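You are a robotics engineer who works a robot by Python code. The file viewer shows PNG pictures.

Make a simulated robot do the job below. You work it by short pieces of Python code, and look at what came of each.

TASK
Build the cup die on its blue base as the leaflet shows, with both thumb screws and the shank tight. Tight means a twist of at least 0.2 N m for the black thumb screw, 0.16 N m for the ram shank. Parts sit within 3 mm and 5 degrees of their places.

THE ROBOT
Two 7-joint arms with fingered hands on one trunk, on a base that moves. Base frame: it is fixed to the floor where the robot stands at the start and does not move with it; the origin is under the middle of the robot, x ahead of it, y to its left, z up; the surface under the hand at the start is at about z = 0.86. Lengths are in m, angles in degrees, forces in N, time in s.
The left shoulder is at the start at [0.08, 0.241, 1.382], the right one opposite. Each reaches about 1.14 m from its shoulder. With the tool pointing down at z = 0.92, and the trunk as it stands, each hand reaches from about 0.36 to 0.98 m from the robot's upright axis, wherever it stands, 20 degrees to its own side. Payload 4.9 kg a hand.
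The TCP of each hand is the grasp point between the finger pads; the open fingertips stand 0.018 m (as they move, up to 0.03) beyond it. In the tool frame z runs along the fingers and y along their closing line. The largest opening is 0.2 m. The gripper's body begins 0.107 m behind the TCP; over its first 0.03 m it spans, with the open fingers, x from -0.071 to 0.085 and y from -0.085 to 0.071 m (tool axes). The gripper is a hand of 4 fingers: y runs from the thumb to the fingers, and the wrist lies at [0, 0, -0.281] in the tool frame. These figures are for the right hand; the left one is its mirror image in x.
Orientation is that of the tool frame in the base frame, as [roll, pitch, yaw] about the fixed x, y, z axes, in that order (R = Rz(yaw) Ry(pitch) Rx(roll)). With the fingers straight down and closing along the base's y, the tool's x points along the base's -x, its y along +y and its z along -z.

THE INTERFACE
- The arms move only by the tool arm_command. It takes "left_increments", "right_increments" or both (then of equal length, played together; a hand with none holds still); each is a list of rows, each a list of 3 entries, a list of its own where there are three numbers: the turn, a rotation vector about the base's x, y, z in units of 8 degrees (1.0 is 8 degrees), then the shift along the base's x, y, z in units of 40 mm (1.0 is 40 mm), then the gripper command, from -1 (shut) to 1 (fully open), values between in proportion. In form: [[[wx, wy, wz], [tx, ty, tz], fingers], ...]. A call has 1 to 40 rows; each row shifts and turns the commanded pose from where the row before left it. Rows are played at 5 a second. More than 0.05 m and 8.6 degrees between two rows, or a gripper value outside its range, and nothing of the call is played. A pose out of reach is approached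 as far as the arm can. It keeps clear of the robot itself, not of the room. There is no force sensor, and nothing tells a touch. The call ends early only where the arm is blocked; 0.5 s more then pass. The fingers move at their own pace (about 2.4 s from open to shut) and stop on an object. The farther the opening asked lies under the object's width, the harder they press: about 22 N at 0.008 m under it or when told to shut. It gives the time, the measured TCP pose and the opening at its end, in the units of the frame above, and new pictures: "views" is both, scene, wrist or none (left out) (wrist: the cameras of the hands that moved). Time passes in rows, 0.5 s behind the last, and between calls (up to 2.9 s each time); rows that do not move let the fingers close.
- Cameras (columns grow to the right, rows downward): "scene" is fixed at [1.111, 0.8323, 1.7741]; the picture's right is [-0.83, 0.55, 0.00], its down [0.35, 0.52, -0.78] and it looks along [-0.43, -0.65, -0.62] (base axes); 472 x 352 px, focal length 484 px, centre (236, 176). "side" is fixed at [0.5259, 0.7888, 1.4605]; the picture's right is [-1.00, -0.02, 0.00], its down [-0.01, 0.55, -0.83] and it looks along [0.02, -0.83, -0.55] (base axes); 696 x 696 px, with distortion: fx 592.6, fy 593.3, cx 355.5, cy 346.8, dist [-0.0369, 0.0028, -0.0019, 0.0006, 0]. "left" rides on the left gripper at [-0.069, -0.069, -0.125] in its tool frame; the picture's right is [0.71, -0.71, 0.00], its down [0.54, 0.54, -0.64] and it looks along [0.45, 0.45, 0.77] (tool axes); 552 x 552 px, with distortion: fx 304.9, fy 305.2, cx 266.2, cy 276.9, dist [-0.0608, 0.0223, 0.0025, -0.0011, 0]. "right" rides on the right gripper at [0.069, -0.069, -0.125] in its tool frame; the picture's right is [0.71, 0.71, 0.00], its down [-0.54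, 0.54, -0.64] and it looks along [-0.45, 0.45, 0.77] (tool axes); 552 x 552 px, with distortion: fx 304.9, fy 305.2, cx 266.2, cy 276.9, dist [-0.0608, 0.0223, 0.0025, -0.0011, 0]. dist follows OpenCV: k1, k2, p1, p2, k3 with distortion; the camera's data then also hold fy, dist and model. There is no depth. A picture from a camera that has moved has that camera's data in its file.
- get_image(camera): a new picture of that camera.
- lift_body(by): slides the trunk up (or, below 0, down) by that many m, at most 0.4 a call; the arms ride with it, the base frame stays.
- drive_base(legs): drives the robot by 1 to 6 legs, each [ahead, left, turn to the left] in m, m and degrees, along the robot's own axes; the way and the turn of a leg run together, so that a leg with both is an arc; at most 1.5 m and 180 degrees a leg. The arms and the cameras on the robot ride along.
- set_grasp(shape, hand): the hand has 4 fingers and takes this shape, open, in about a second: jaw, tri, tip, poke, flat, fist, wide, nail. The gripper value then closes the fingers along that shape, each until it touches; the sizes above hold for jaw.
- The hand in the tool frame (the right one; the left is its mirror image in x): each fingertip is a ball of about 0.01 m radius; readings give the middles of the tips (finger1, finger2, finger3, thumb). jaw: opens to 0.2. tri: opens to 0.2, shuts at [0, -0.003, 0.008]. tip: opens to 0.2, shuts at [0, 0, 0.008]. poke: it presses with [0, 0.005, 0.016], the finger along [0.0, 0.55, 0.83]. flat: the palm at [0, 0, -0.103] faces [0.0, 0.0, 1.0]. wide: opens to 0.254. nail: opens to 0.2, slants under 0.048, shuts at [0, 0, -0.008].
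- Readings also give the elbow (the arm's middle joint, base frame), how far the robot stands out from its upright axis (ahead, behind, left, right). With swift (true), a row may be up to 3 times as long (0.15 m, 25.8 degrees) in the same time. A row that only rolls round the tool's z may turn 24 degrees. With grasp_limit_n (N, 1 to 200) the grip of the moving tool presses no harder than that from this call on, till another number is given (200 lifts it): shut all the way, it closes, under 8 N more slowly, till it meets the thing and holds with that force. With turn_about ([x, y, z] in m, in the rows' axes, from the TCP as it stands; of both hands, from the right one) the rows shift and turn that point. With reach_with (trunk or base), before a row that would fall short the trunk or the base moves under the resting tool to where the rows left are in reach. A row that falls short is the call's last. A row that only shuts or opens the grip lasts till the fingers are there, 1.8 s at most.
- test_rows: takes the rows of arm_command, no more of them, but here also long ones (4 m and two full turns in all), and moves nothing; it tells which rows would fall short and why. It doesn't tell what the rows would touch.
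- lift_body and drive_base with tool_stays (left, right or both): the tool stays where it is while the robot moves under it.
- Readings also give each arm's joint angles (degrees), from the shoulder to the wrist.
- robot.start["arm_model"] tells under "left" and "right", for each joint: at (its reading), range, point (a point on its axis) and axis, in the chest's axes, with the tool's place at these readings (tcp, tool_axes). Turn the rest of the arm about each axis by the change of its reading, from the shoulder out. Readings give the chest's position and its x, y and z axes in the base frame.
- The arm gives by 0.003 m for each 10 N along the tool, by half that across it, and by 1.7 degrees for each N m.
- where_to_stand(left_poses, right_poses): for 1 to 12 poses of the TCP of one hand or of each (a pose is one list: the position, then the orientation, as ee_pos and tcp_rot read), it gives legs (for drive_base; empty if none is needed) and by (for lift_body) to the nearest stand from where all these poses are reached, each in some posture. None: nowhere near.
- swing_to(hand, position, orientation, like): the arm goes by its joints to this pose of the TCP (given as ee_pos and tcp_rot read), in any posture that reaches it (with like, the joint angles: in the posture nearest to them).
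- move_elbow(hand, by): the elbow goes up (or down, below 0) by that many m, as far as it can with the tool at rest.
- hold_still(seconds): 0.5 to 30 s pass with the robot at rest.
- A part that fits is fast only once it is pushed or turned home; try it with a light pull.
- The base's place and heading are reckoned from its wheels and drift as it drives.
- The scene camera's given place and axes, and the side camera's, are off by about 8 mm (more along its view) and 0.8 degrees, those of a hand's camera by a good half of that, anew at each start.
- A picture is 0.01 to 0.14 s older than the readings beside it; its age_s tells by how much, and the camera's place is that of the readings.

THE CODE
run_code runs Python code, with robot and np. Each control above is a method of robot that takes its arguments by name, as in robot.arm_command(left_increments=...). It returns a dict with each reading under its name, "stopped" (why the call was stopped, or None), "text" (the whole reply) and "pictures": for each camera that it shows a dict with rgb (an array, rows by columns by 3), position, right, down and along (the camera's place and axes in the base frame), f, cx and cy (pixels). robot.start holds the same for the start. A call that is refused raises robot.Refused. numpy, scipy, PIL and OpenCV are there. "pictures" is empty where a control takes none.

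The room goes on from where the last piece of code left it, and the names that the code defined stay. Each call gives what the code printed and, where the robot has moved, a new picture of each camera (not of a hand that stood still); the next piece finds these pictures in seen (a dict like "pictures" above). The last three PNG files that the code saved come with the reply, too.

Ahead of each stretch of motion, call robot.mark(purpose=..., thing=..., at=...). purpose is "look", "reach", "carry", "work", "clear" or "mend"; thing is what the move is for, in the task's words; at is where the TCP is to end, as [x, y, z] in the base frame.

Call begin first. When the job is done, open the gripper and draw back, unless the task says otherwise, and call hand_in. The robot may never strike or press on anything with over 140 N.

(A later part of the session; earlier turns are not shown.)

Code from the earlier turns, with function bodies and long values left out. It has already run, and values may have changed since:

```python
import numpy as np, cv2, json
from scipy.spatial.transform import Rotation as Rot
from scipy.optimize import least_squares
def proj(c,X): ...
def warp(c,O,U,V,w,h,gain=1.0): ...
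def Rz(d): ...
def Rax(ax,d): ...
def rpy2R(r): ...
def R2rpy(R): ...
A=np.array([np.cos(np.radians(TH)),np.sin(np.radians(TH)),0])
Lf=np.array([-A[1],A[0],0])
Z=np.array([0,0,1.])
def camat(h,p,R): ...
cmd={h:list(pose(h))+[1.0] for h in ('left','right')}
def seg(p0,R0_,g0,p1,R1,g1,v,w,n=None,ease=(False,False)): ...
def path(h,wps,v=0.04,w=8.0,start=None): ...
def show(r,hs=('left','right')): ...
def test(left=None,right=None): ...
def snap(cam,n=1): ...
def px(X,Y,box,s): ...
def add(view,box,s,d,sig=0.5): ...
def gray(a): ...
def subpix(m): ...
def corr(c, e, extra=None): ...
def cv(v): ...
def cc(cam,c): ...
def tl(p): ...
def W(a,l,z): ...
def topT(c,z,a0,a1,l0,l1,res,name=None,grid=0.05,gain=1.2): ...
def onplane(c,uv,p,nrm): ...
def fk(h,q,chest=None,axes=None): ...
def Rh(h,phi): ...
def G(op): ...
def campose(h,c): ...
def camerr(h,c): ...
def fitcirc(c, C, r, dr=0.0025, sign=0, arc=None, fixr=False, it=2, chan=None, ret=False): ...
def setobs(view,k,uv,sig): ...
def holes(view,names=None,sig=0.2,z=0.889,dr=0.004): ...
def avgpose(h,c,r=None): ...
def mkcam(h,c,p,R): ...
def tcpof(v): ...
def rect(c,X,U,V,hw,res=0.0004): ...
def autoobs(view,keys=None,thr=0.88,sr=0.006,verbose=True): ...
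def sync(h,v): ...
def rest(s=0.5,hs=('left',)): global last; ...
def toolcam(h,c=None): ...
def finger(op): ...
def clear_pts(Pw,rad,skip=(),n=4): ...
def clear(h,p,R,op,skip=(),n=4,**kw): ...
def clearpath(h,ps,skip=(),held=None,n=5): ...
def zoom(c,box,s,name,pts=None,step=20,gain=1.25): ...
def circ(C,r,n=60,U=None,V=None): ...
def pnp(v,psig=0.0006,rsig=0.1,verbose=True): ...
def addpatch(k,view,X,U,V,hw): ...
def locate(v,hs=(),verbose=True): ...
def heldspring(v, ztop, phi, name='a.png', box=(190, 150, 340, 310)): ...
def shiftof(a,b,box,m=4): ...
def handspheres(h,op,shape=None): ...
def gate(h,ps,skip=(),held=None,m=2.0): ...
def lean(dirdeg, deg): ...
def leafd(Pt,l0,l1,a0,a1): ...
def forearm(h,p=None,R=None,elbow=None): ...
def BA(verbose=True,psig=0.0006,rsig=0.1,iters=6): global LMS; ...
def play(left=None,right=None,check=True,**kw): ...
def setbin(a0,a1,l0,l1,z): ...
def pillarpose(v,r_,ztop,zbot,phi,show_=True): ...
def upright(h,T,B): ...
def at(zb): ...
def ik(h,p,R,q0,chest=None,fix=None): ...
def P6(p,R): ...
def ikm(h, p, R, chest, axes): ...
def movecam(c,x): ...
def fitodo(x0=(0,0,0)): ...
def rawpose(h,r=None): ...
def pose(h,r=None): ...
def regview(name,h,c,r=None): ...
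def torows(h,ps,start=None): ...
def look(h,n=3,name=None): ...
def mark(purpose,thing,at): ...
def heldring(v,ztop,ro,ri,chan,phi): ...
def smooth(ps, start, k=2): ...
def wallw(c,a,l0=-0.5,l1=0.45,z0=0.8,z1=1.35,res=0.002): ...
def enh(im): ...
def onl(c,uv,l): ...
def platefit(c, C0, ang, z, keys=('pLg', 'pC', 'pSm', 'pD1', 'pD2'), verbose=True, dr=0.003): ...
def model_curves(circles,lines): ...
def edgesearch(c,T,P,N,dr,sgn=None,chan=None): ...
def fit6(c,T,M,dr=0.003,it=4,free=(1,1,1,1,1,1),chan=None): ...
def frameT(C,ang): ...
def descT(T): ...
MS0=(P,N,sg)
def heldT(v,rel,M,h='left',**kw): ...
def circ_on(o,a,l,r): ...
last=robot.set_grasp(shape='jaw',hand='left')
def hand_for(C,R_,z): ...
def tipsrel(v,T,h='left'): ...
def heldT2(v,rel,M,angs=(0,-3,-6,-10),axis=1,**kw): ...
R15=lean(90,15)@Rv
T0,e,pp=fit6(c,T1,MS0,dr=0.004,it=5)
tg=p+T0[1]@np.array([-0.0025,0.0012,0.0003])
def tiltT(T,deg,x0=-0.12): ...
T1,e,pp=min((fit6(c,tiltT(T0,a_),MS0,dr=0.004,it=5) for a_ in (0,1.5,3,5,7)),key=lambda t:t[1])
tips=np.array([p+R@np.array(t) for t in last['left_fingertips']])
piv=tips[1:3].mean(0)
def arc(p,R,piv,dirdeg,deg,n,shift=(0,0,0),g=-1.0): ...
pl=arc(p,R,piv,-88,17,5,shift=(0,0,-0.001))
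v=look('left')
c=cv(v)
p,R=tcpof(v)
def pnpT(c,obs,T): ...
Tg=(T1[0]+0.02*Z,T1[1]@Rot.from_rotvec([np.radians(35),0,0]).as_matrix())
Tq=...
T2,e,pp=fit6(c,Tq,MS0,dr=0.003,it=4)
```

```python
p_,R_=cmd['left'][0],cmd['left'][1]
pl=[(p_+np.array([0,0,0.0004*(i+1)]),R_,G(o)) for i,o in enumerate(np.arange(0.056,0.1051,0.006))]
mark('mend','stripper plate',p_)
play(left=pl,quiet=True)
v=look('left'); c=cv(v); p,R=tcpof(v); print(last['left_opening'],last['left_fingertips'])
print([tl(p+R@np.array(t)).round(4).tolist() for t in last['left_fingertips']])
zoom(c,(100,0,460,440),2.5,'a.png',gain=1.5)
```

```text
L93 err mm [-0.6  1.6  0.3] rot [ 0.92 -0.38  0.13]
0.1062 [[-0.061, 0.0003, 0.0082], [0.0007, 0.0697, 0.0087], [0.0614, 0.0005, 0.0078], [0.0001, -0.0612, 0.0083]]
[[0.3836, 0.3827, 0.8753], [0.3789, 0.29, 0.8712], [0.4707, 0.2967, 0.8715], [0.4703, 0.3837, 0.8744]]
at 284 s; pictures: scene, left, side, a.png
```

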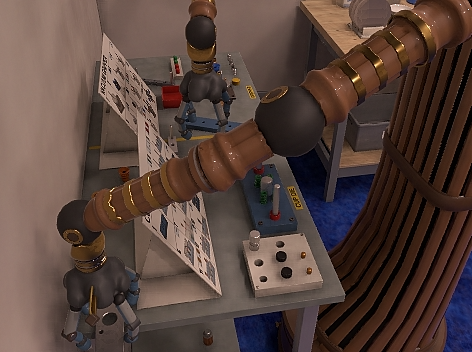

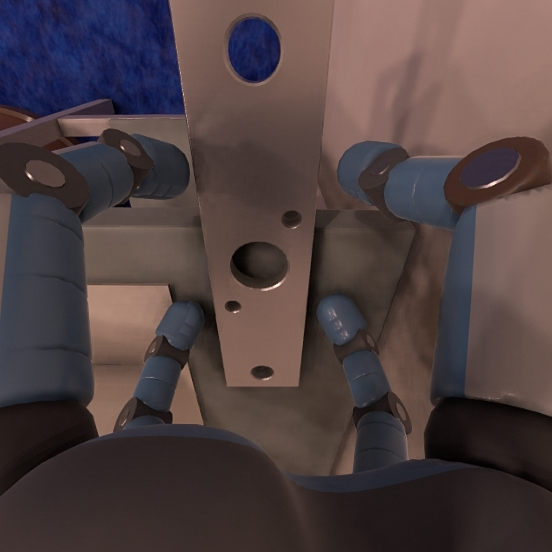

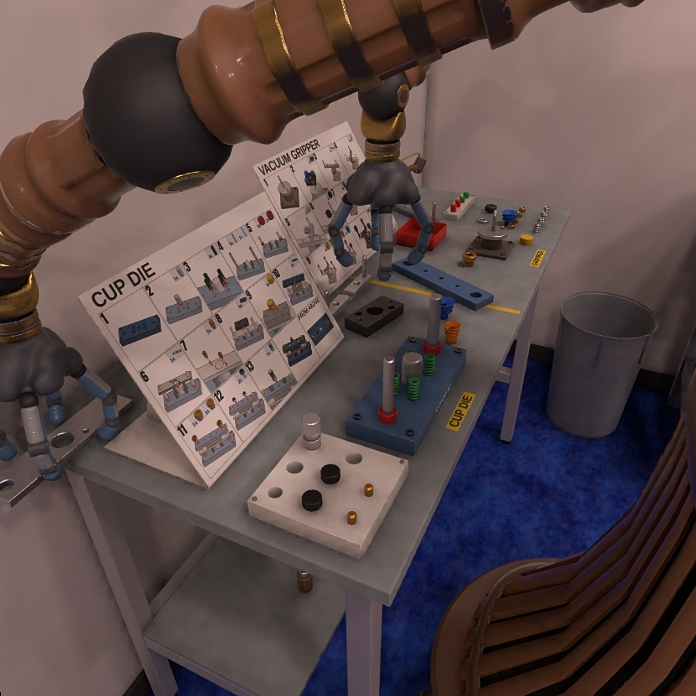

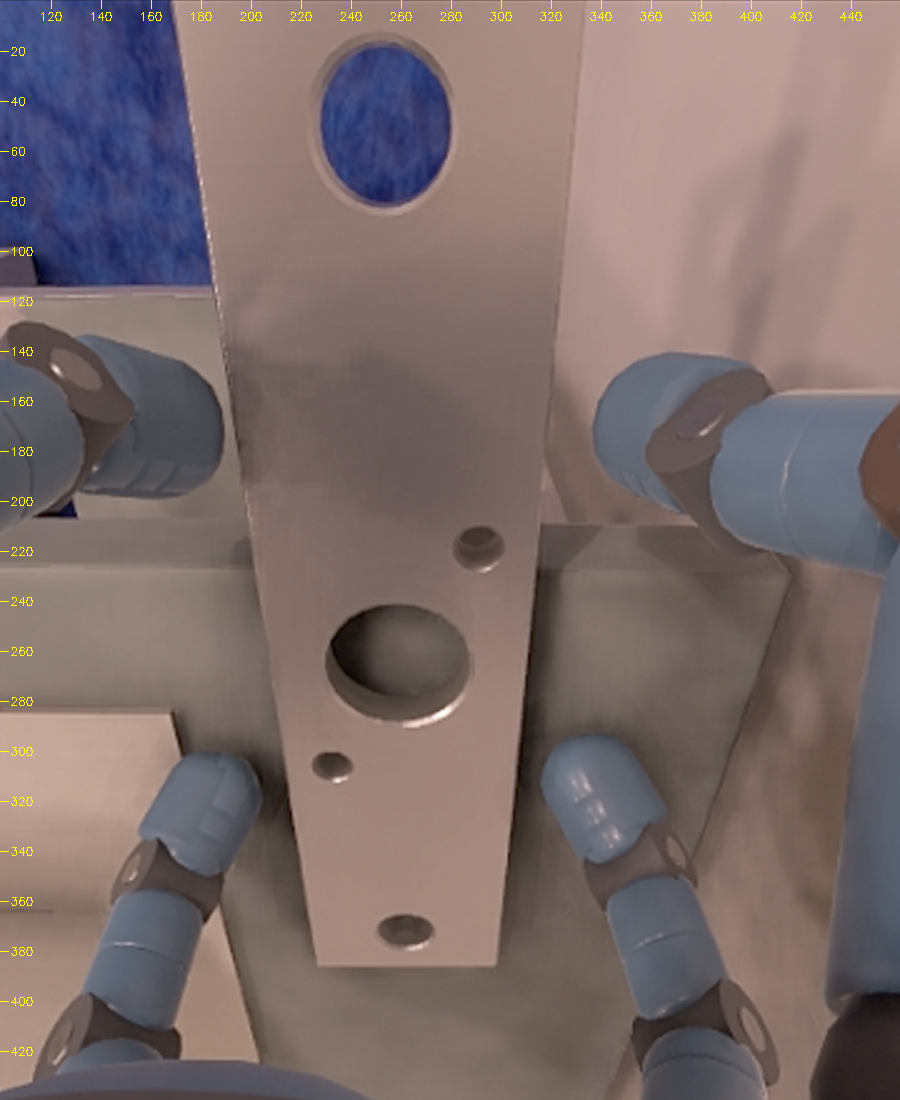

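```python
T0,e,pp=min((fit6(c,frameT(W(a_,l_,0.8725),90.8),MS0,dr=0.004,it=5) for a_ in (0.422,0.425) for l_ in (0.327,0.331)),key=lambda t:t[1]); print(descT(T0),e); tipsrel(v,T0)
sync('left',v); ang=np.degrees(np.arctan2(T0[1][:,0]@Lf,T0[1][:,0]@A))
Rv=Rh('left',ang-180); R10=lean(ang,10.3)@Rv
u=T0[1][:,0].copy(); u[2]=0
off_l=max(0.333-tl(T0[0])[1],0); print('offset',off_l)
cen=T0[0]+u*off_l; cen[2]=T0[0][2]-0.0432*np.sin(np.radians(10.3))+0.001
tg=cen-0.008*R10[:,2]
pl=path('left',[dict(p=tg,R=R10,g=G(0.102),n=3)])
for p_,R_,g in pl: print([tl(p_+R_@np.array(t)).round(4).tolist() for t in ([-0.061,0,0.008],[0,0.061,0.008])])
print(clear('left',tg,R10,0.102,skip=('strip','table')))
assert off_l<0.008
mark('reach','stripper plate',tg)
play(left=pl,quiet=True)
v=look('left'); c=cv(v); p,R=tcpof(v); print(last['left_opening'],last['left_joint angles'],tl(p))
T0,e,pp=fit6(c,T0,MS0,dr=0.004,it=5); print(descT(T0),e); tipsrel(v,T0)
```

```text
centre [0.4247 0.3296 0.8718] ang 90.91  slope along -0.20 across -0.05 0.1618991865169323
tips in part frame [[53.7, 40.3, 3.6], [-38.8, 46.5, -0.7], [-33.6, -45.4, -0.4], [53.3, -46.4, 2.7]]
offset 0.0034048466675078437
[[0.3834, 0.382, 0.8733], [0.3842, 0.2958, 0.8722]]
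[[0.3828, 0.3803, 0.8691], [0.3837, 0.2941, 0.8723]]
[[0.3821, 0.3784, 0.8649], [0.3832, 0.2925, 0.8725]]
[[0.3814, 0.3764, 0.8607], [0.3826, 0.291, 0.8727]]
[[0.381, 0.3753, 0.8584], [0.3823, 0.2902, 0.8728]]
[[0.3808, 0.3747, 0.8574], [0.3822, 0.2899, 0.8728]]
[(4.8, 'stand1'), (16.7, 'wall'), (41.9, 'sB2'), (44.9, 'sB3')]
L94 err mm [ 0.9  0.9 -0.6] rot [ 0.2   0.02 -0.06]
0.1035 [23.7, 66.4, -105.9, 30.9, 102.1, -60.6, -132.3] [0.4255 0.3353 0.8724]
centre [0.4254 0.3302 0.8715] ang 91.02  slope along -0.54 across 0.01 0.15137415850262126
tips in part frame [[46.2, 43.0, -14.2], [-38.8, 42.5, 0.5], [-39.7, -42.7, 0.3], [46.2, -43.7, -14.5]]
at 286 s; pictures: scene, left, side
```

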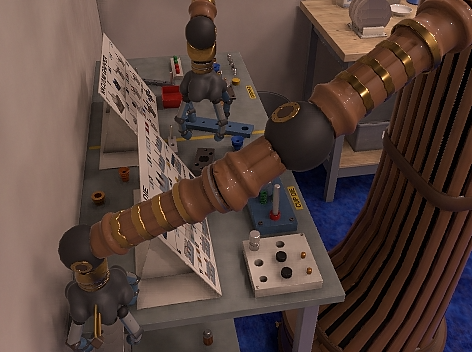

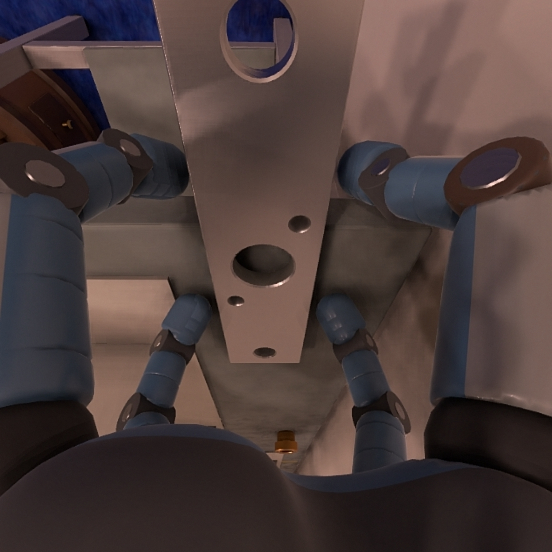

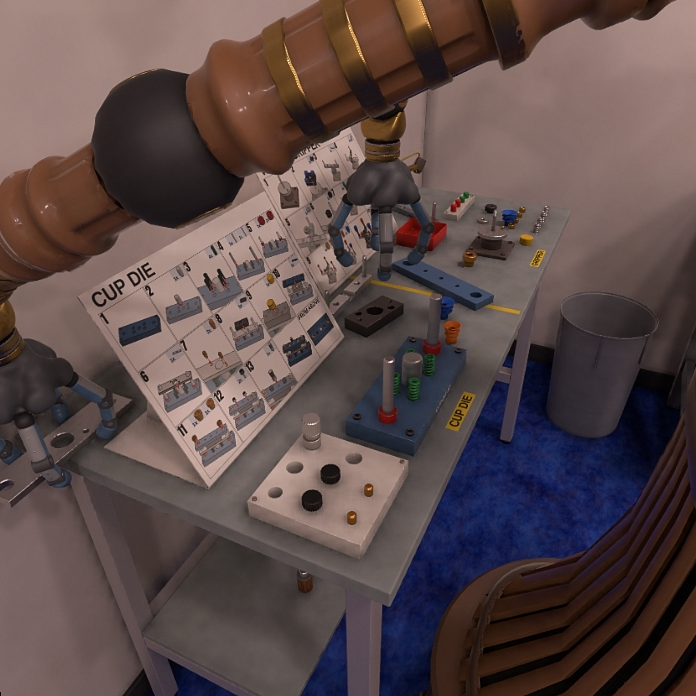

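```python
sync('left',v); GQ=G(0.072)
tg=p+np.array([0,0,-0.0008])
pl=path('left',[dict(p=tg,R=R10,g=G(0.094),n=2,ease=False)])
pl+=[(pl[-1][0],R10,GQ)]*3
mark('reach','stripper plate',tg)
play(left=pl,quiet=True,grasp_limit_n=200)
v=look('left'); c=cv(v); p,R=tcpof(v); print(last['left_opening'],last['left_fingertips'])
T1,e,pp=min((fit6(c,(tiltT(T0,a_)[0]+dl_*Lf,tiltT(T0,a_)[1]),MS0,dr=0.004,it=5) for a_ in (0,1.5) for dl_ in (-0.004,0)),key=lambda t:t[1]); print(descT(T1),e); tipsrel(v,T1)
print([tl(p+R@np.array(t)).round(4).tolist() for t in last['left_fingertips']])
zoom(c,(100,0,460,420),2.5,'a.png',gain=1.5,pts=list(pp))
```

```text
L95 err mm [-1.  -1.3 -0.3] rot [-0.07  0.04 -0.14]
0.0863 [[-0.0476, 0.0038, 0.0067], [-0.0045, 0.0475, 0.005], [0.0473, -0.003, 0.0051], [-0.0007, -0.05, 0.0065]]
centre [0.4244 0.3305 0.8715] ang 90.91  slope along -0.26 across -0.09 0.16417884564800678
tips in part frame [[32.9, 36.0, -12.2], [-27.2, 36.6, 0.3], [-28.3, -35.7, 0.2], [37.5, -35.2, -13.0]]
[[0.3878, 0.3628, 0.8591], [0.3882, 0.3027, 0.8719], [0.4606, 0.3028, 0.8719], [0.459, 0.3686, 0.8585]]
at 287 s; pictures: scene, left, side, a.png
```

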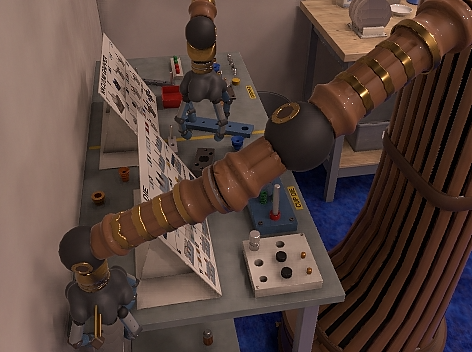

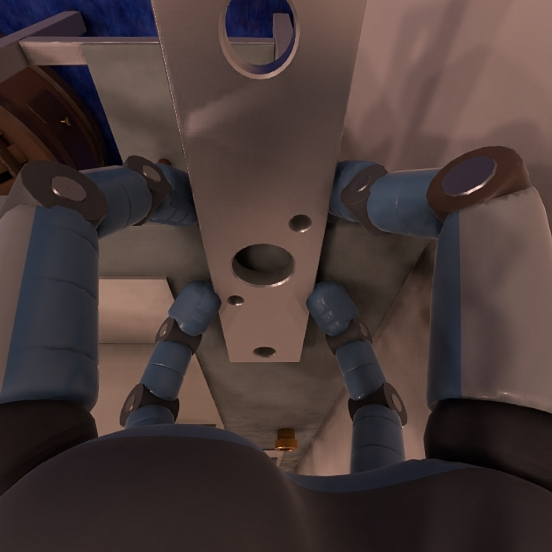

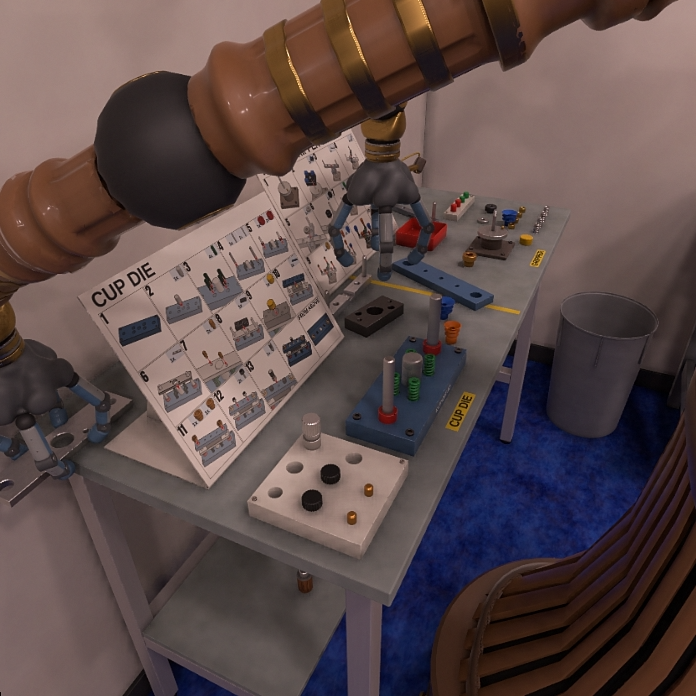

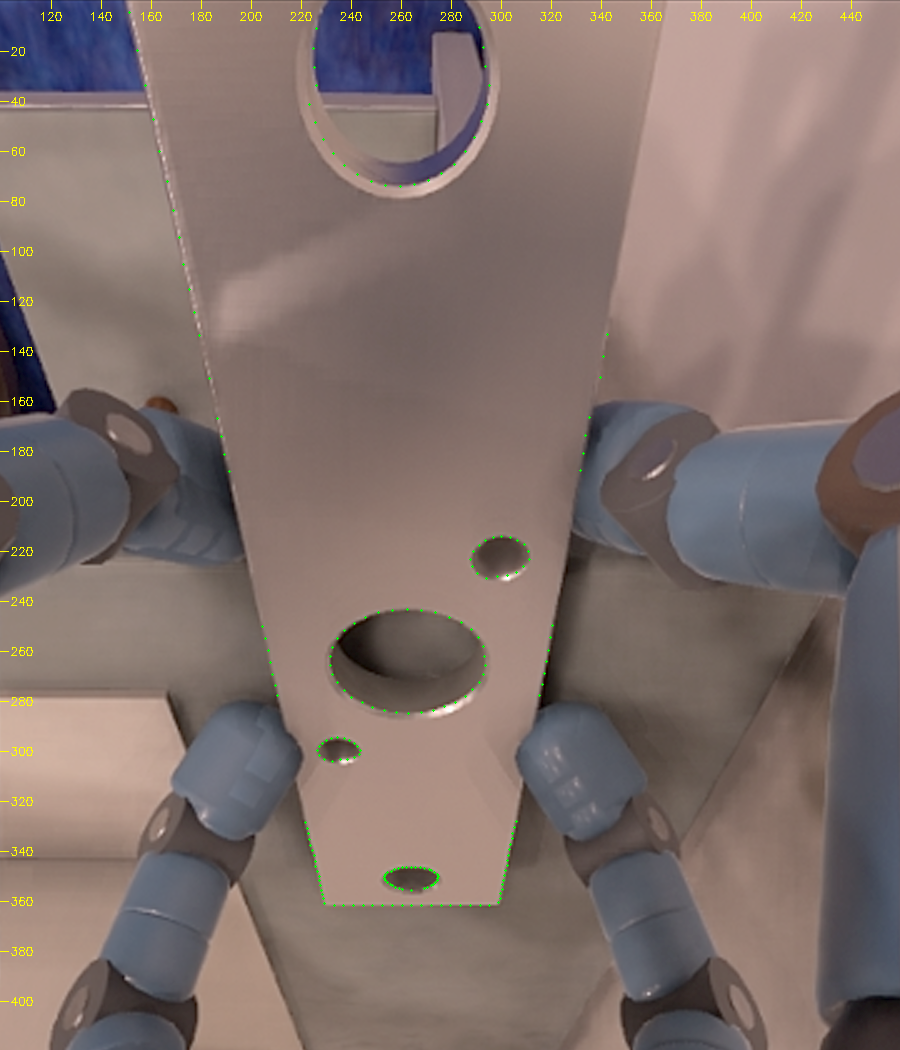

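```python
sync('left',v); tips=np.array([p+R@np.array(t) for t in last['left_fingertips']]); piv=tips[1:3].mean(0)
pl=arc(p,R,piv,-89,8,3,shift=(0,0,-0.0008),g=GQ)
mark('work','stripper plate',pl[-1][0])
play(left=pl,quiet=True)
def findT(c,T,tilts=(0,1.5,3,4.5),dls=(-0.003,0,0.003),rolls=(0,)):
    res=[]
    for a_ in tilts:
        for dl_ in dls:
            for r_ in rolls:
                Tt=tiltT(T,a_); res.append(fit6(c,(Tt[0]+dl_*T[1][:,0],Tt[1]@Rot.from_rotvec([np.radians(r_),0,0]).as_matrix()),MS0,dr=0.004,it=5))
    return min(res,key=lambda t:t[1])
v=look('left'); c=cv(v); p,R=tcpof(v); print(last['left_opening'],last['left_fingertips'])
T2,e,pp=findT(c,T1); print(descT(T2),e); tipsrel(v,T2)
print([tl(p+R@np.array(t)).round(4).tolist() for t in last['left_fingertips']])
zoom(c,(100,0,460,420),2.5,'a.png',gain=1.5,pts=list(pp))
```

```text
L96 err mm [-1.5  0.6  0.2] rot [-1.13  0.63  0.22]
0.0858 [[-0.0481, 0.0028, 0.0072], [-0.0039, 0.0452, 0.0051], [0.0469, -0.0041, 0.0043], [-0.0003, -0.0505, 0.0064]]
centre [0.4234 0.3326 0.874 ] ang 90.91  slope along 1.05 across 0.08 0.15329196534293152
tips in part frame [[33.1, 36.3, -8.7], [-27.8, 34.9, -1.6], [-28.7, -35.9, -0.8], [37.1, -35.2, -8.3]]
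[[0.3866, 0.3653, 0.8659], [0.3889, 0.3043, 0.8719], [0.4597, 0.3045, 0.8726], [0.458, 0.3704, 0.8663]]
at 288 s; pictures: scene, left, side, a.png
```

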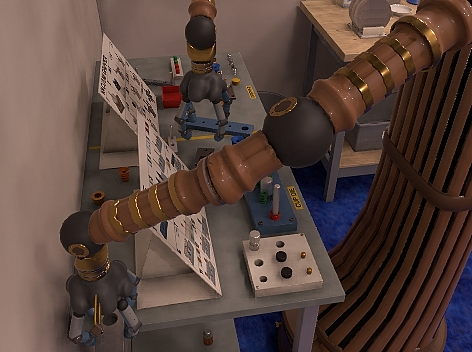

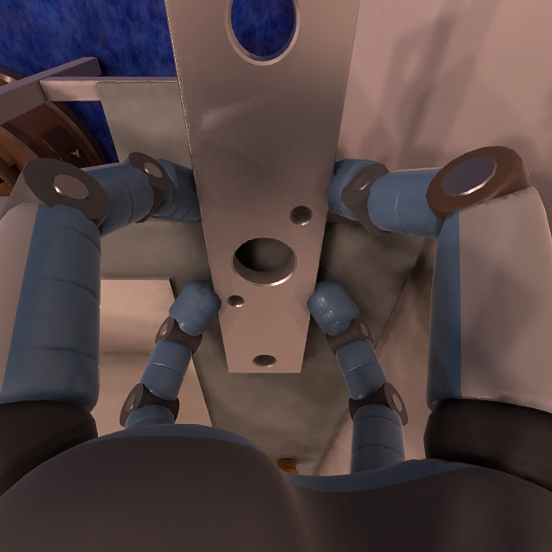

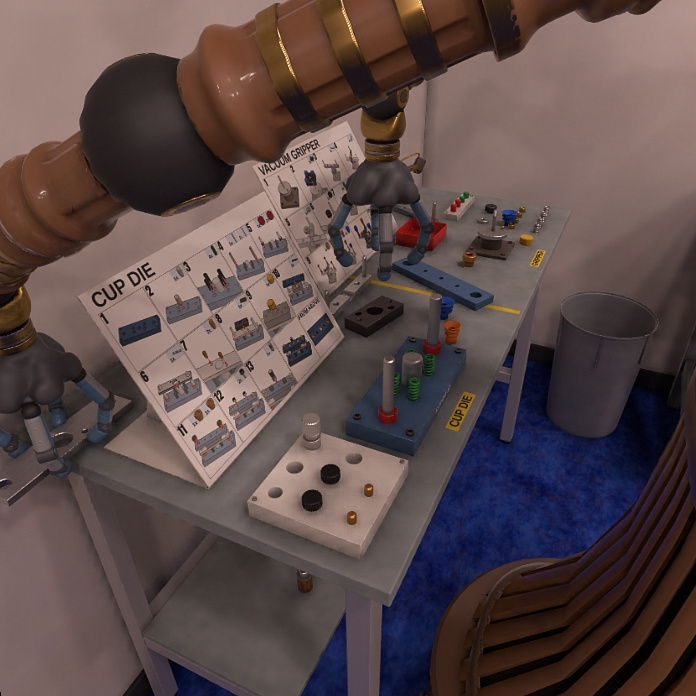

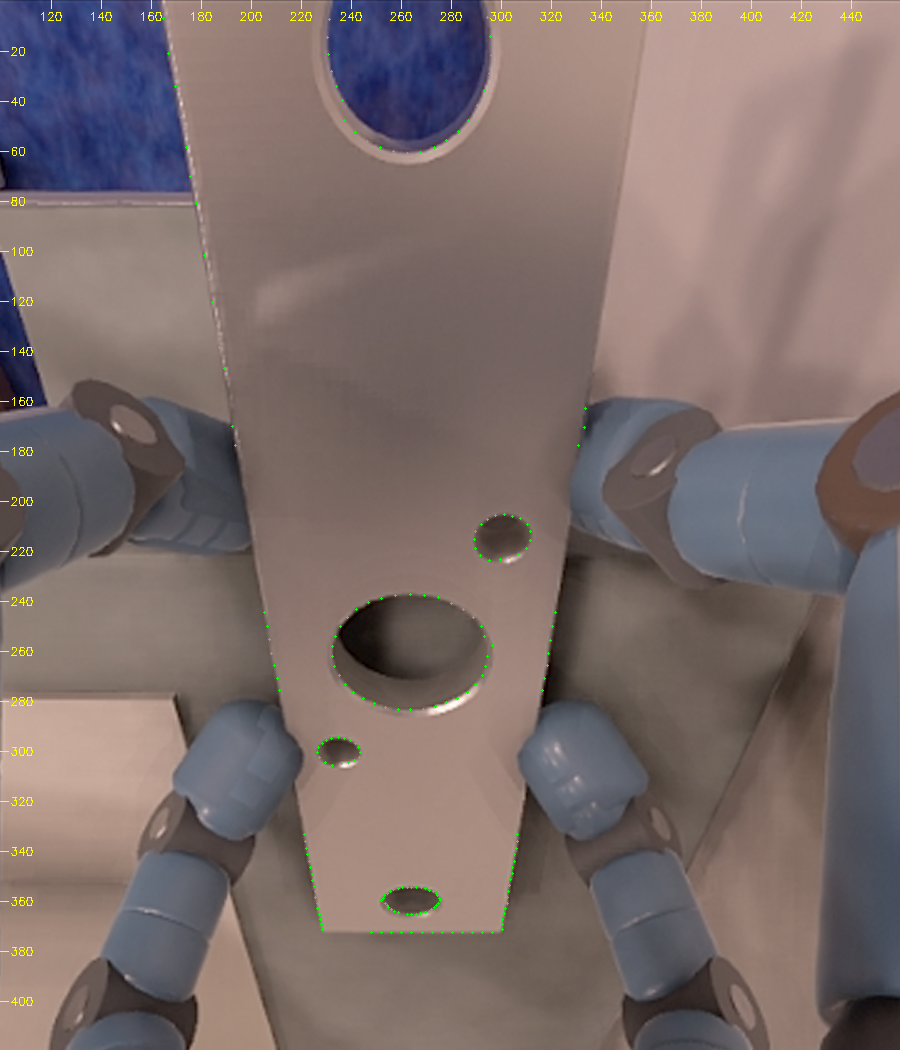

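```python
last=robot.hold_still(seconds=4)
v=look('left'); c=cv(v); p,R=tcpof(v); print(last['left_opening'],last['time'])
T3,e,pp=findT(c,T2,tilts=(0,-1),dls=(0,)); print(descT(T3),e); tipsrel(v,T3)
p96,R96=tcpof('L96'); print('in tool before',np.round(R96.T@(T2[0]-p96)*1000,2),'now',np.round(R.T@(T3[0]-p)*1000,2),'rot',np.round(np.degrees(Rot.from_matrix((R96.T@T2[1]).T@(R.T@T3[1])).as_rotvec()),2))
```

```text
L97 err mm [-1.3  1.   0.2] rot [-1.16  0.73  0.24]
0.0863 292.5
centre [0.4236 0.333  0.874 ] ang 90.84  slope along 0.91 across 0.20 0.15342856974667385
tips in part frame [[33.2, 36.0, -8.8], [-29.2, 35.0, -0.8], [-30.1, -35.0, -1.4], [36.5, -35.3, -7.8]]
in tool before [1.38 1.03 1.19] now [1.41 1.02 1.21] rot [ 0.04  0.07 -0.08]
at 292 s; pictures: scene, side
```

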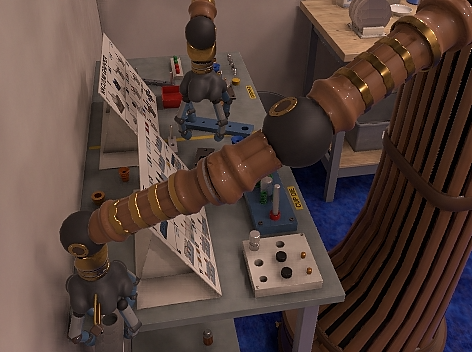

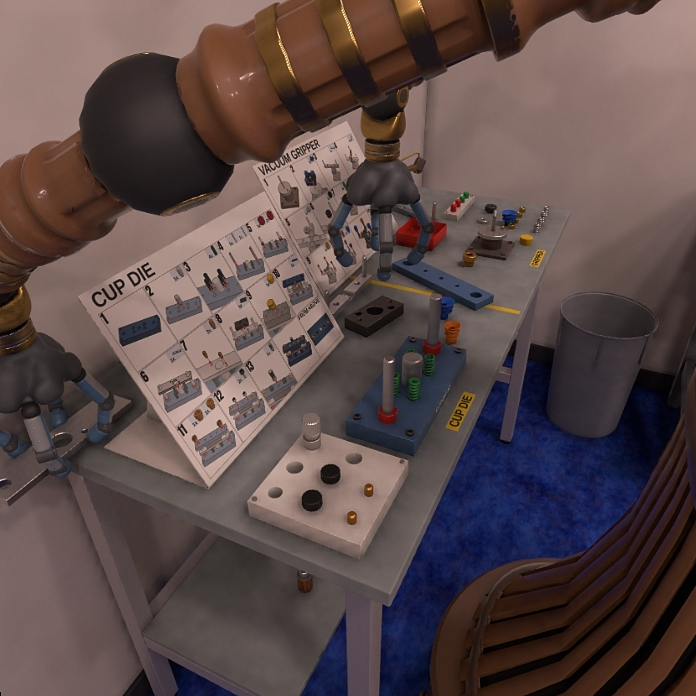

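```python
pc,Rc,_=cmd['left']; tips=np.array([p+R@np.array(t) for t in last['left_fingertips']]); piv=tips[1:3].mean(0); print(tl(piv))
pl=arc(pc,Rc,piv,91,6.0,3,shift=(0,0,0.0008),g=GQ)
need=0.3525+0.0105-tl(piv)[1]; print('draw',need)
pl+=path('left',[dict(d=0.024*Lf-0.002*A,n=2,ease=False),dict(d=(need-0.024)*Lf-0.011*A,n=3)],start=pl[-1])
print(tl(pl[-1][0]))
mark('carry','stripper plate',pl[-1][0])
play(left=pl,quiet=True)
v=look('left'); c=cv(v); p,R=tcpof(v); print(last['left_opening'],last['left_joint angles'])
Tg=(T1[0]+need*Lf-0.013*A,T1[1])
T4,e,pp=findT(c,Tg,tilts=(0,-1.5),dls=(-0.003,0,0.003)); print(descT(T4),e); tipsrel(v,T4)
print([tl(p+R@np.array(t)).round(4).tolist() for t in last['left_fingertips']])
zoom(c,(100,0,460,420),2.5,'a.png',gain=1.5,pts=list(pp))
topT(c,0.8615,0.30,0.53,0.27,0.44,0.00025,'b.png',grid=0.02,gain=1.5)
```

```text
[0.424  0.3034 0.8724]
draw 0.05963669049922271
[0.4116 0.3935 0.8725]
L98 err mm [-0.   0.6 -1. ] rot [-0.47  0.55  0.22]
0.0864 [28.2, 65.9, -104.0, 31.5, 98.5, -62.1, -135.0]
centre [0.4115 0.3906 0.8704] ang 91.41  slope along -2.01 across 0.15 0.15634261848117506
tips in part frame [[33.3, 35.3, -8.4], [-29.8, 35.2, -0.6], [-29.2, -34.5, -1.2], [36.1, -35.2, -8.9]]
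[[0.3754, 0.4226, 0.8609], [0.3771, 0.3599, 0.871], [0.4467, 0.3622, 0.8701], [0.4458, 0.4272, 0.8601]]
at 295 s; pictures: scene, left, side, a.png, b.png
```

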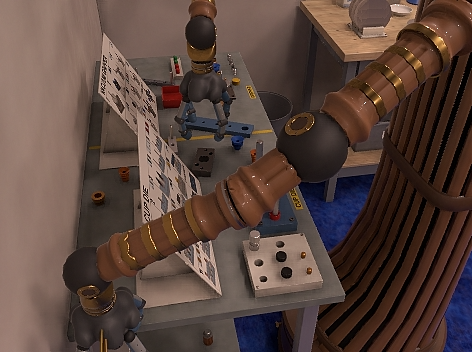

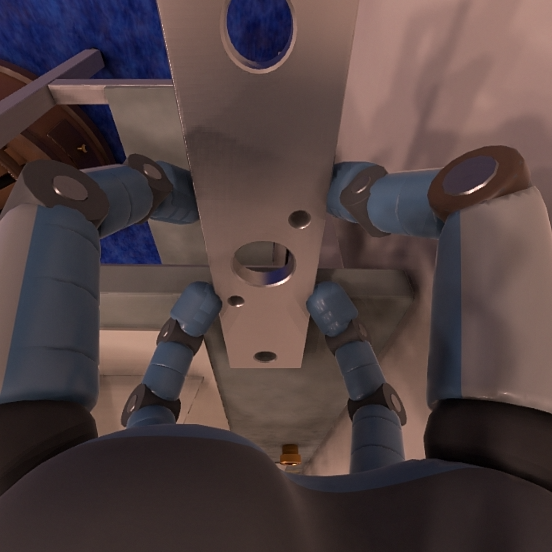

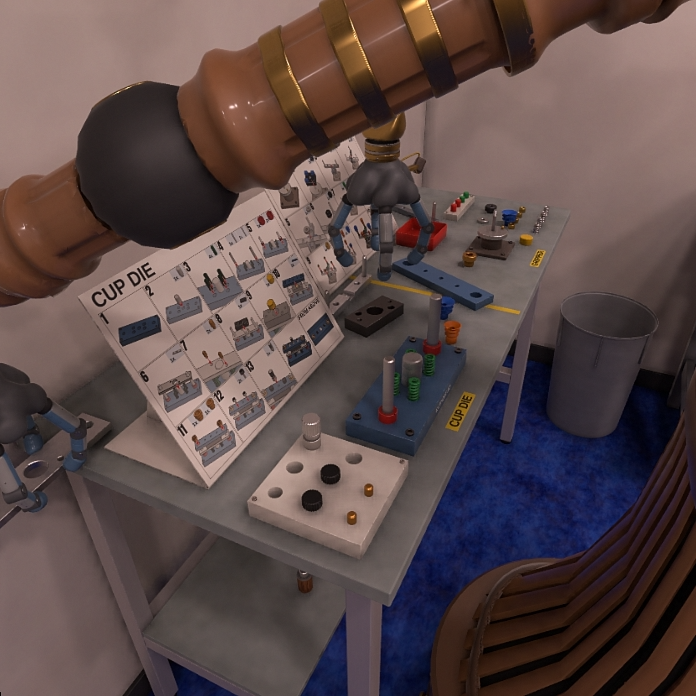

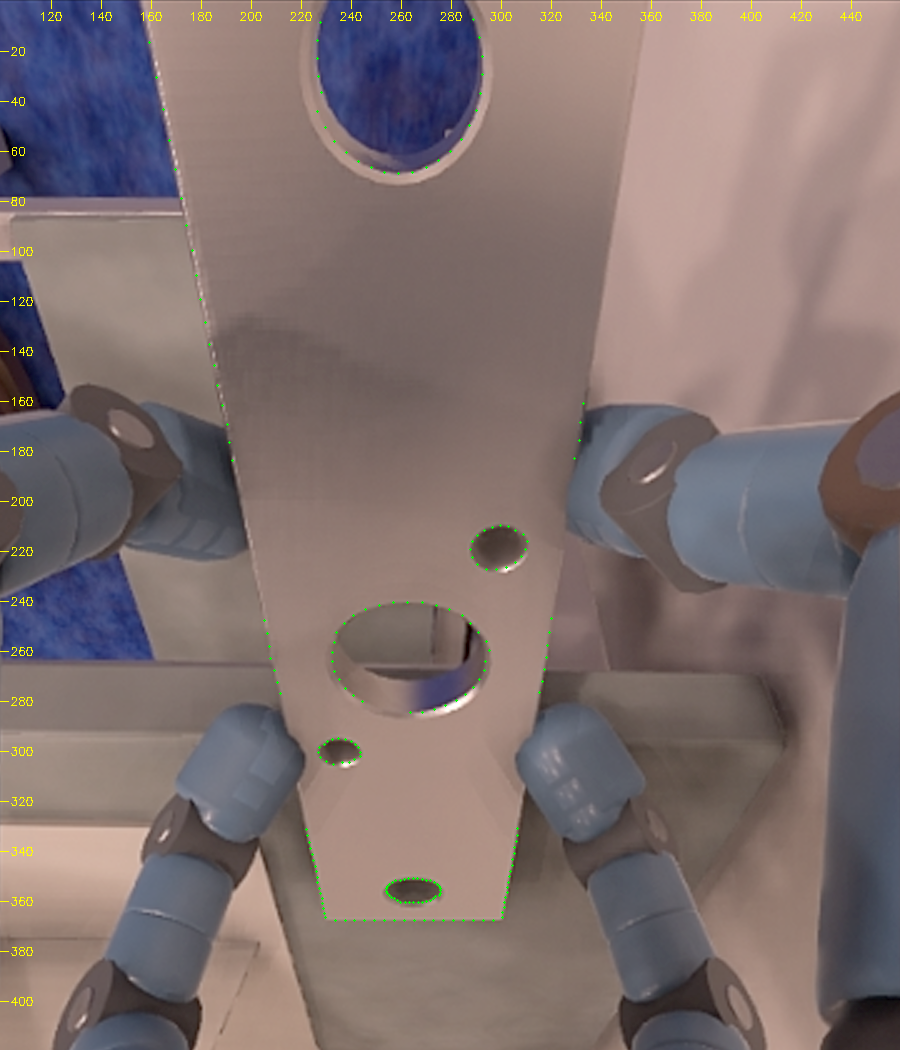

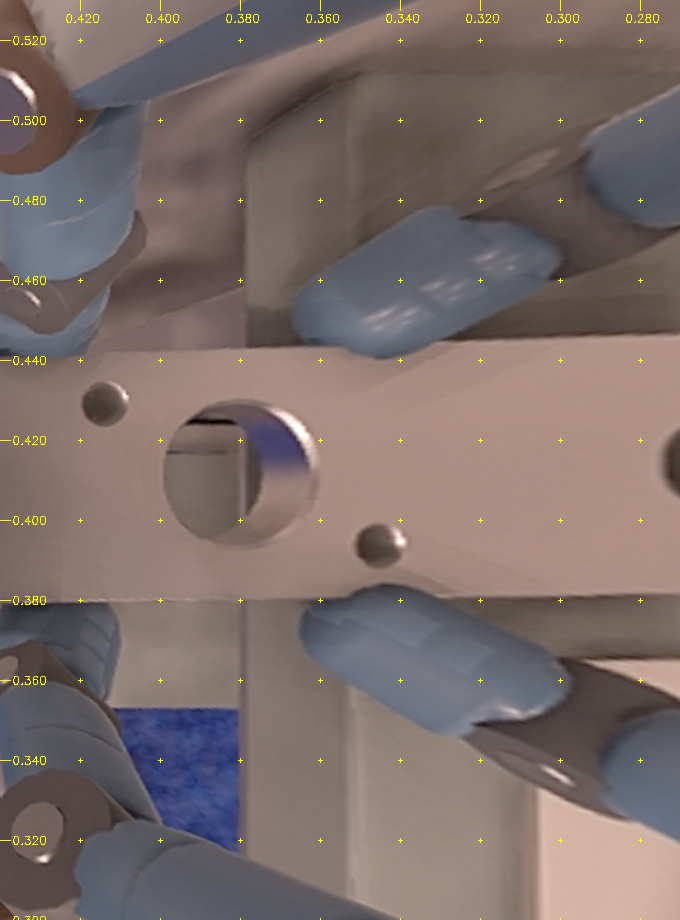

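```python
pc,Rc,_=cmd['left']; tips=np.array([p+R@np.array(t) for t in last['left_fingertips']]); piv=tips[[0,3]].mean(0)
pl=[(pc+0.003*Lf,Rc,GQ)]+arc(pc+0.003*Lf,Rc,piv+0.003*Lf,-88.6,5.5,3,shift=(0,0,-0.002),g=GQ)
mark('work','stripper plate',pl[-1][0])
play(left=pl,quiet=True)
v=look('left'); c=cv(v); p,R=tcpof(v); print(last['left_opening'])
T5,e,pp=findT(c,(T4[0]+0.003*Lf,T4[1]),tilts=(0,),dls=(-0.002,0,0.002)); print(descT(T5),e); tipsrel(v,T5)
print([tl(p+R@np.array(t)).round(4).tolist() for t in last['left_fingertips']])
zoom(c,(100,0,460,420),2.5,'a.png',gain=1.5,pts=list(pp))
```

```text
L99 err mm [-0.4  1.2  5.6] rot [-1.44  0.71  0.38]
0.0863
centre [0.4114 0.3941 0.8726] ang 91.31  slope along 0.03 across 0.31 0.2059112824760803
tips in part frame [[33.1, 35.6, -8.3], [-27.7, 35.9, -2.4], [-29.7, -34.5, -3.2], [37.3, -35.5, -8.0]]
[[0.375, 0.4264, 0.8645], [0.3761, 0.3655, 0.8704], [0.4465, 0.3651, 0.8692], [0.446, 0.4321, 0.8644]]
at 296 s; pictures: scene, left, side, a.png
```

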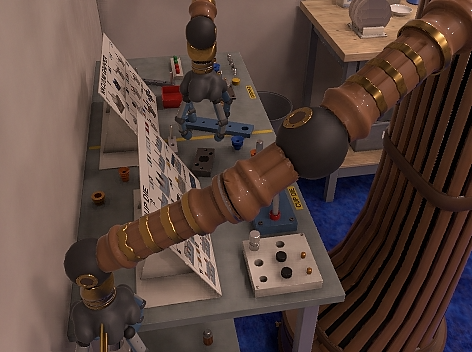

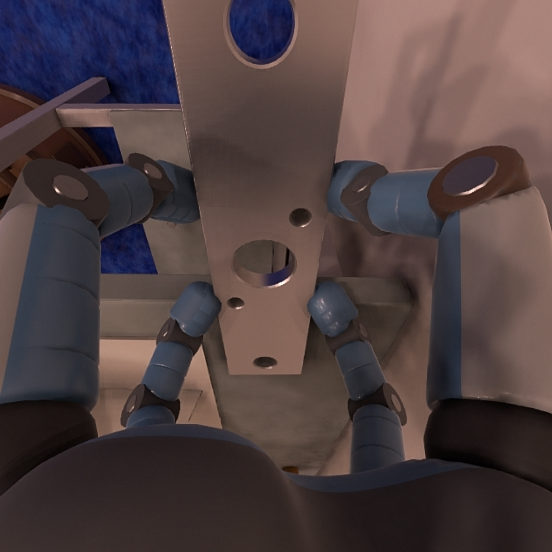

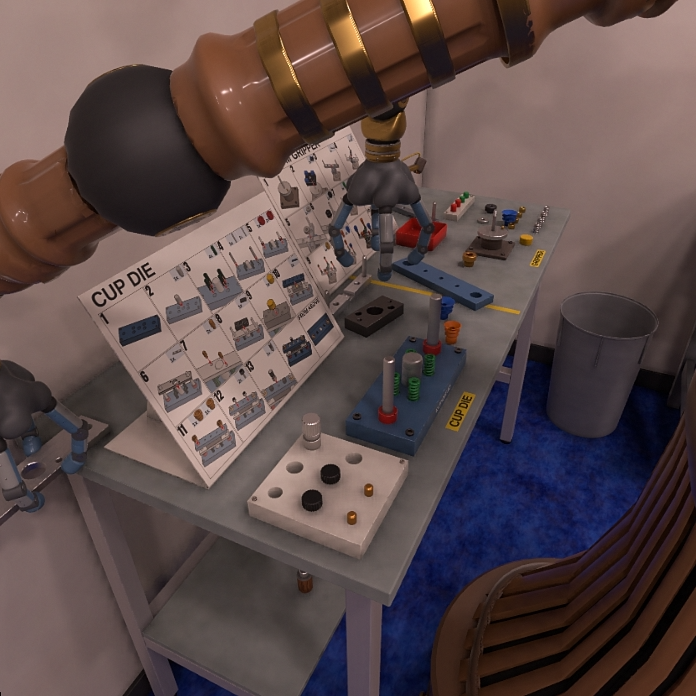

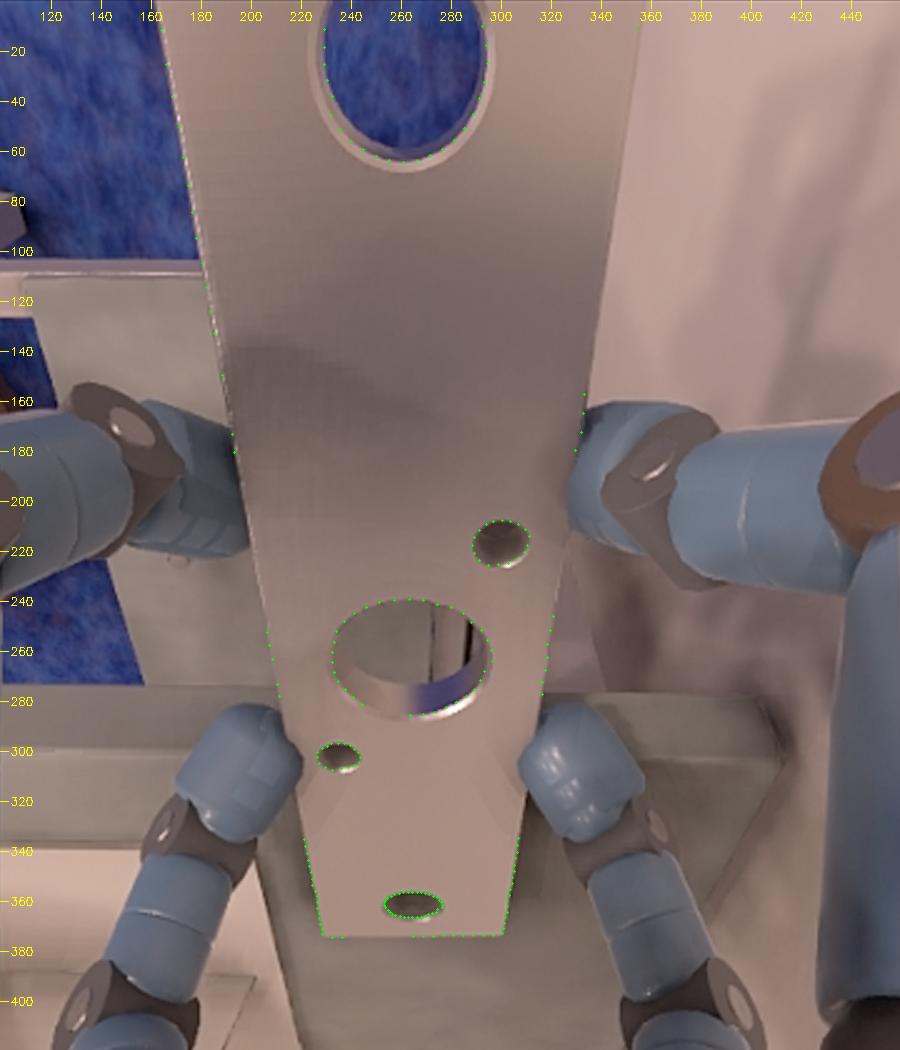

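```python
pc,Rc,_=cmd['left']; tips=np.array([p+R@np.array(t) for t in last['left_fingertips']]); piv=tips[[0,3]].mean(0)+(pc-p)
pl=arc(pc,Rc,piv,-88.6,1.5,2,shift=(0,0,-0.004),g=GQ)
mark('work','stripper plate',pl[-1][0])
play(left=pl,quiet=True)
v=look('left'); c=cv(v); p,R=tcpof(v); print(last['left_opening'])
Tg=(T5[0]-0.002*Z,T5[1]@Rot.from_rotvec([0,np.radians(2),0]).as_matrix())
T6,e,pp=findT(c,Tg,tilts=(0,),dls=(-0.002,0,0.002)); print(descT(T6),e); tipsrel(v,T6)
print([tl(p+R@np.array(t)).round(4).tolist() for t in last['left_fingertips']])
zoom(c,(100,0,460,420),2.5,'a.png',gain=1.5,pts=list(pp))
```

```text
L100 err mm [0.2 1.8 5.2] rot [-1.11  0.67  0.2 ]
0.0864
centre [0.4119 0.395  0.87  ] ang 91.17  slope along -2.41 across 0.42 0.16224616170200173
tips in part frame [[33.2, 35.4, -8.6], [-27.9, 35.8, -7.2], [-29.9, -34.6, -8.2], [37.3, -35.6, -8.0]]
[[0.3757, 0.4271, 0.8603], [0.3766, 0.3661, 0.8642], [0.447, 0.3655, 0.8628], [0.4467, 0.4326, 0.8601]]
at 297 s; pictures: scene, left, side, a.png
```

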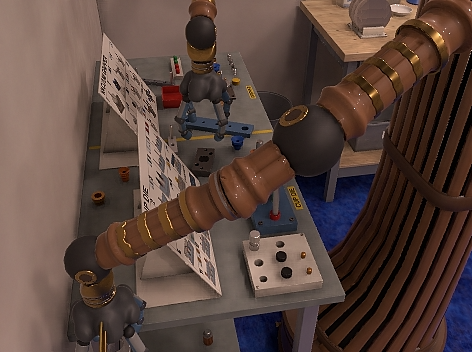

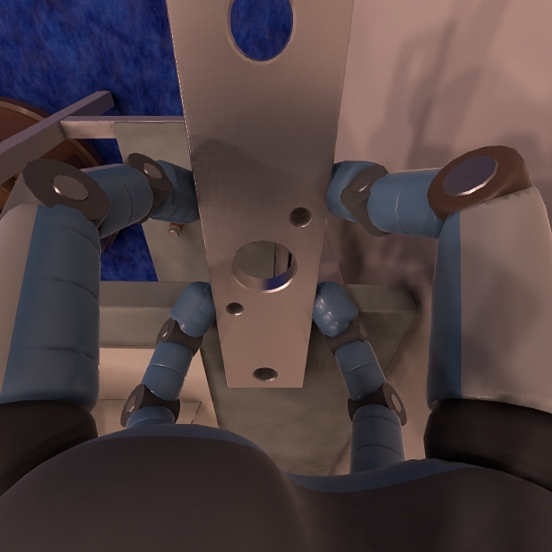

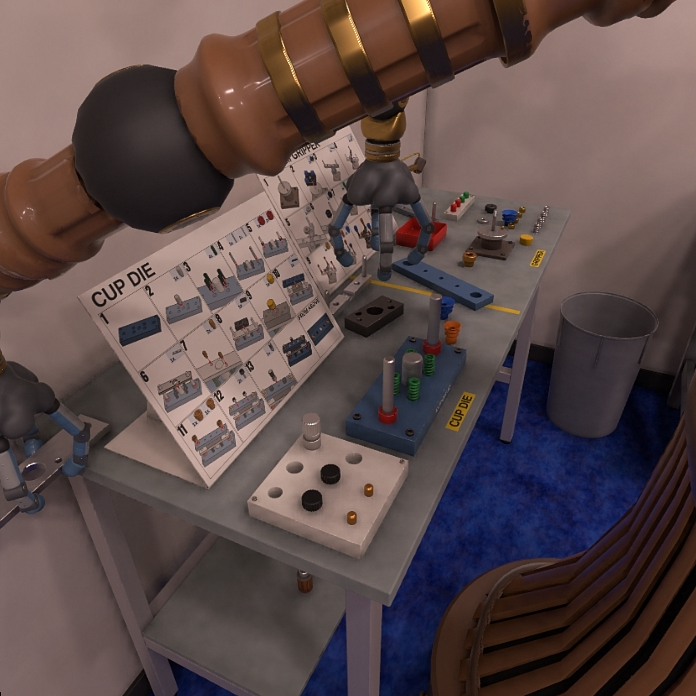

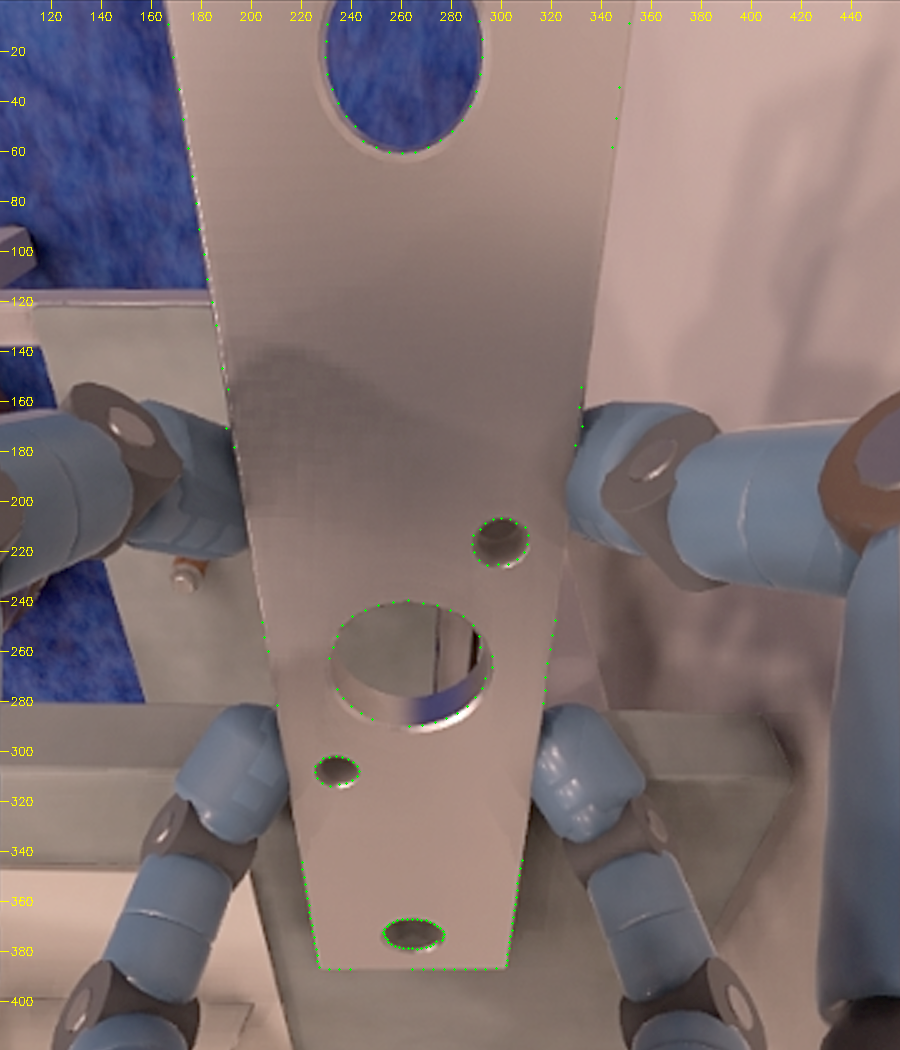

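```python
rel0=(R.T@(T6[0]-p),R.T@T6[1]); pc,Rc,_=cmd['left']
Rv=Rh('left',91.2-180)
pl=path('left',[dict(d=0.022*Z,R=Rv,n=3,ease=True),dict(d=0.012*Z-0.075*Lf+0.008*A,n=4)])
pl=smooth(pl,pc,1)
print([tl(q[0]).tolist() for q in pl])
mark('carry','stripper plate',pl[-1][0])
play(left=pl,quiet=True)
v=look('left'); T1,rel1,pp=heldT(v,rel0,MS0,dr=0.004,it=5); tipsrel(v,T1); print(last['left_opening'],last['time'])
last=robot.hold_still(seconds=3)
v=look('left'); T2,rel2,pp=heldT(v,rel1,MS0); tipsrel(v,T2); print(last['left_opening'],last['time'])
```

```text
[[0.41160270185203723, 0.39530499178504064, 0.8664890243478803], [0.41160270185203723, 0.39530499178504064, 0.8719890243478803], [0.41160270185203723, 0.39530499178504064, 0.8782747386335947], [0.41201936851870385, 0.3913987417850406, 0.8836140243478803], [0.41326936851870394, 0.37967999178504064, 0.887060452919309], [0.4149360351853705, 0.3640549917850406, 0.889560452919309], [0.4166027018520372, 0.3484299917850406, 0.892060452919309], [0.4180818685187038, 0.3345628042850406, 0.894279202919309], [0.41906103518537047, 0.3253831167850406, 0.8957479529193091], [0.4196027018520373, 0.3203049917850406, 0.896560452919309]]
L101 err mm [-0.1  1.5  1.2] rot [ 0.38  0.06 -0.02]
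centre [0.4195 0.3189 0.8988] ang 91.40  slope along 3.05 across -0.11 fit 0.16 in tool [ 1.9  2.1 -1. ] moved [0.3 0.5 1.1] [-0.44 -2.46  0.04]
tips in part frame [[33.5, 35.4, -8.7], [-30.0, 35.0, -5.2], [-29.6, -34.6, -6.1], [37.5, -35.7, -8.8]]
0.0861 299.4
L102 err mm [-0.2  1.7  1.2] rot [ 0.36  0.06 -0.02]
centre [0.4194 0.3192 0.8988] ang 91.44  slope along 3.10 across -0.18 fit 0.15 in tool [ 1.9  2.1 -1.1] moved [ 0. -0. -0.] [-0.07 -0.07  0.04]
tips in part frame [[33.5, 35.4, -8.7], [-30.0, 35.0, -5.2], [-29.6, -34.6, -6.2], [36.7, -35.5, -9.6]]
0.0862 302.4
at 302 s; pictures: scene, left, side
```

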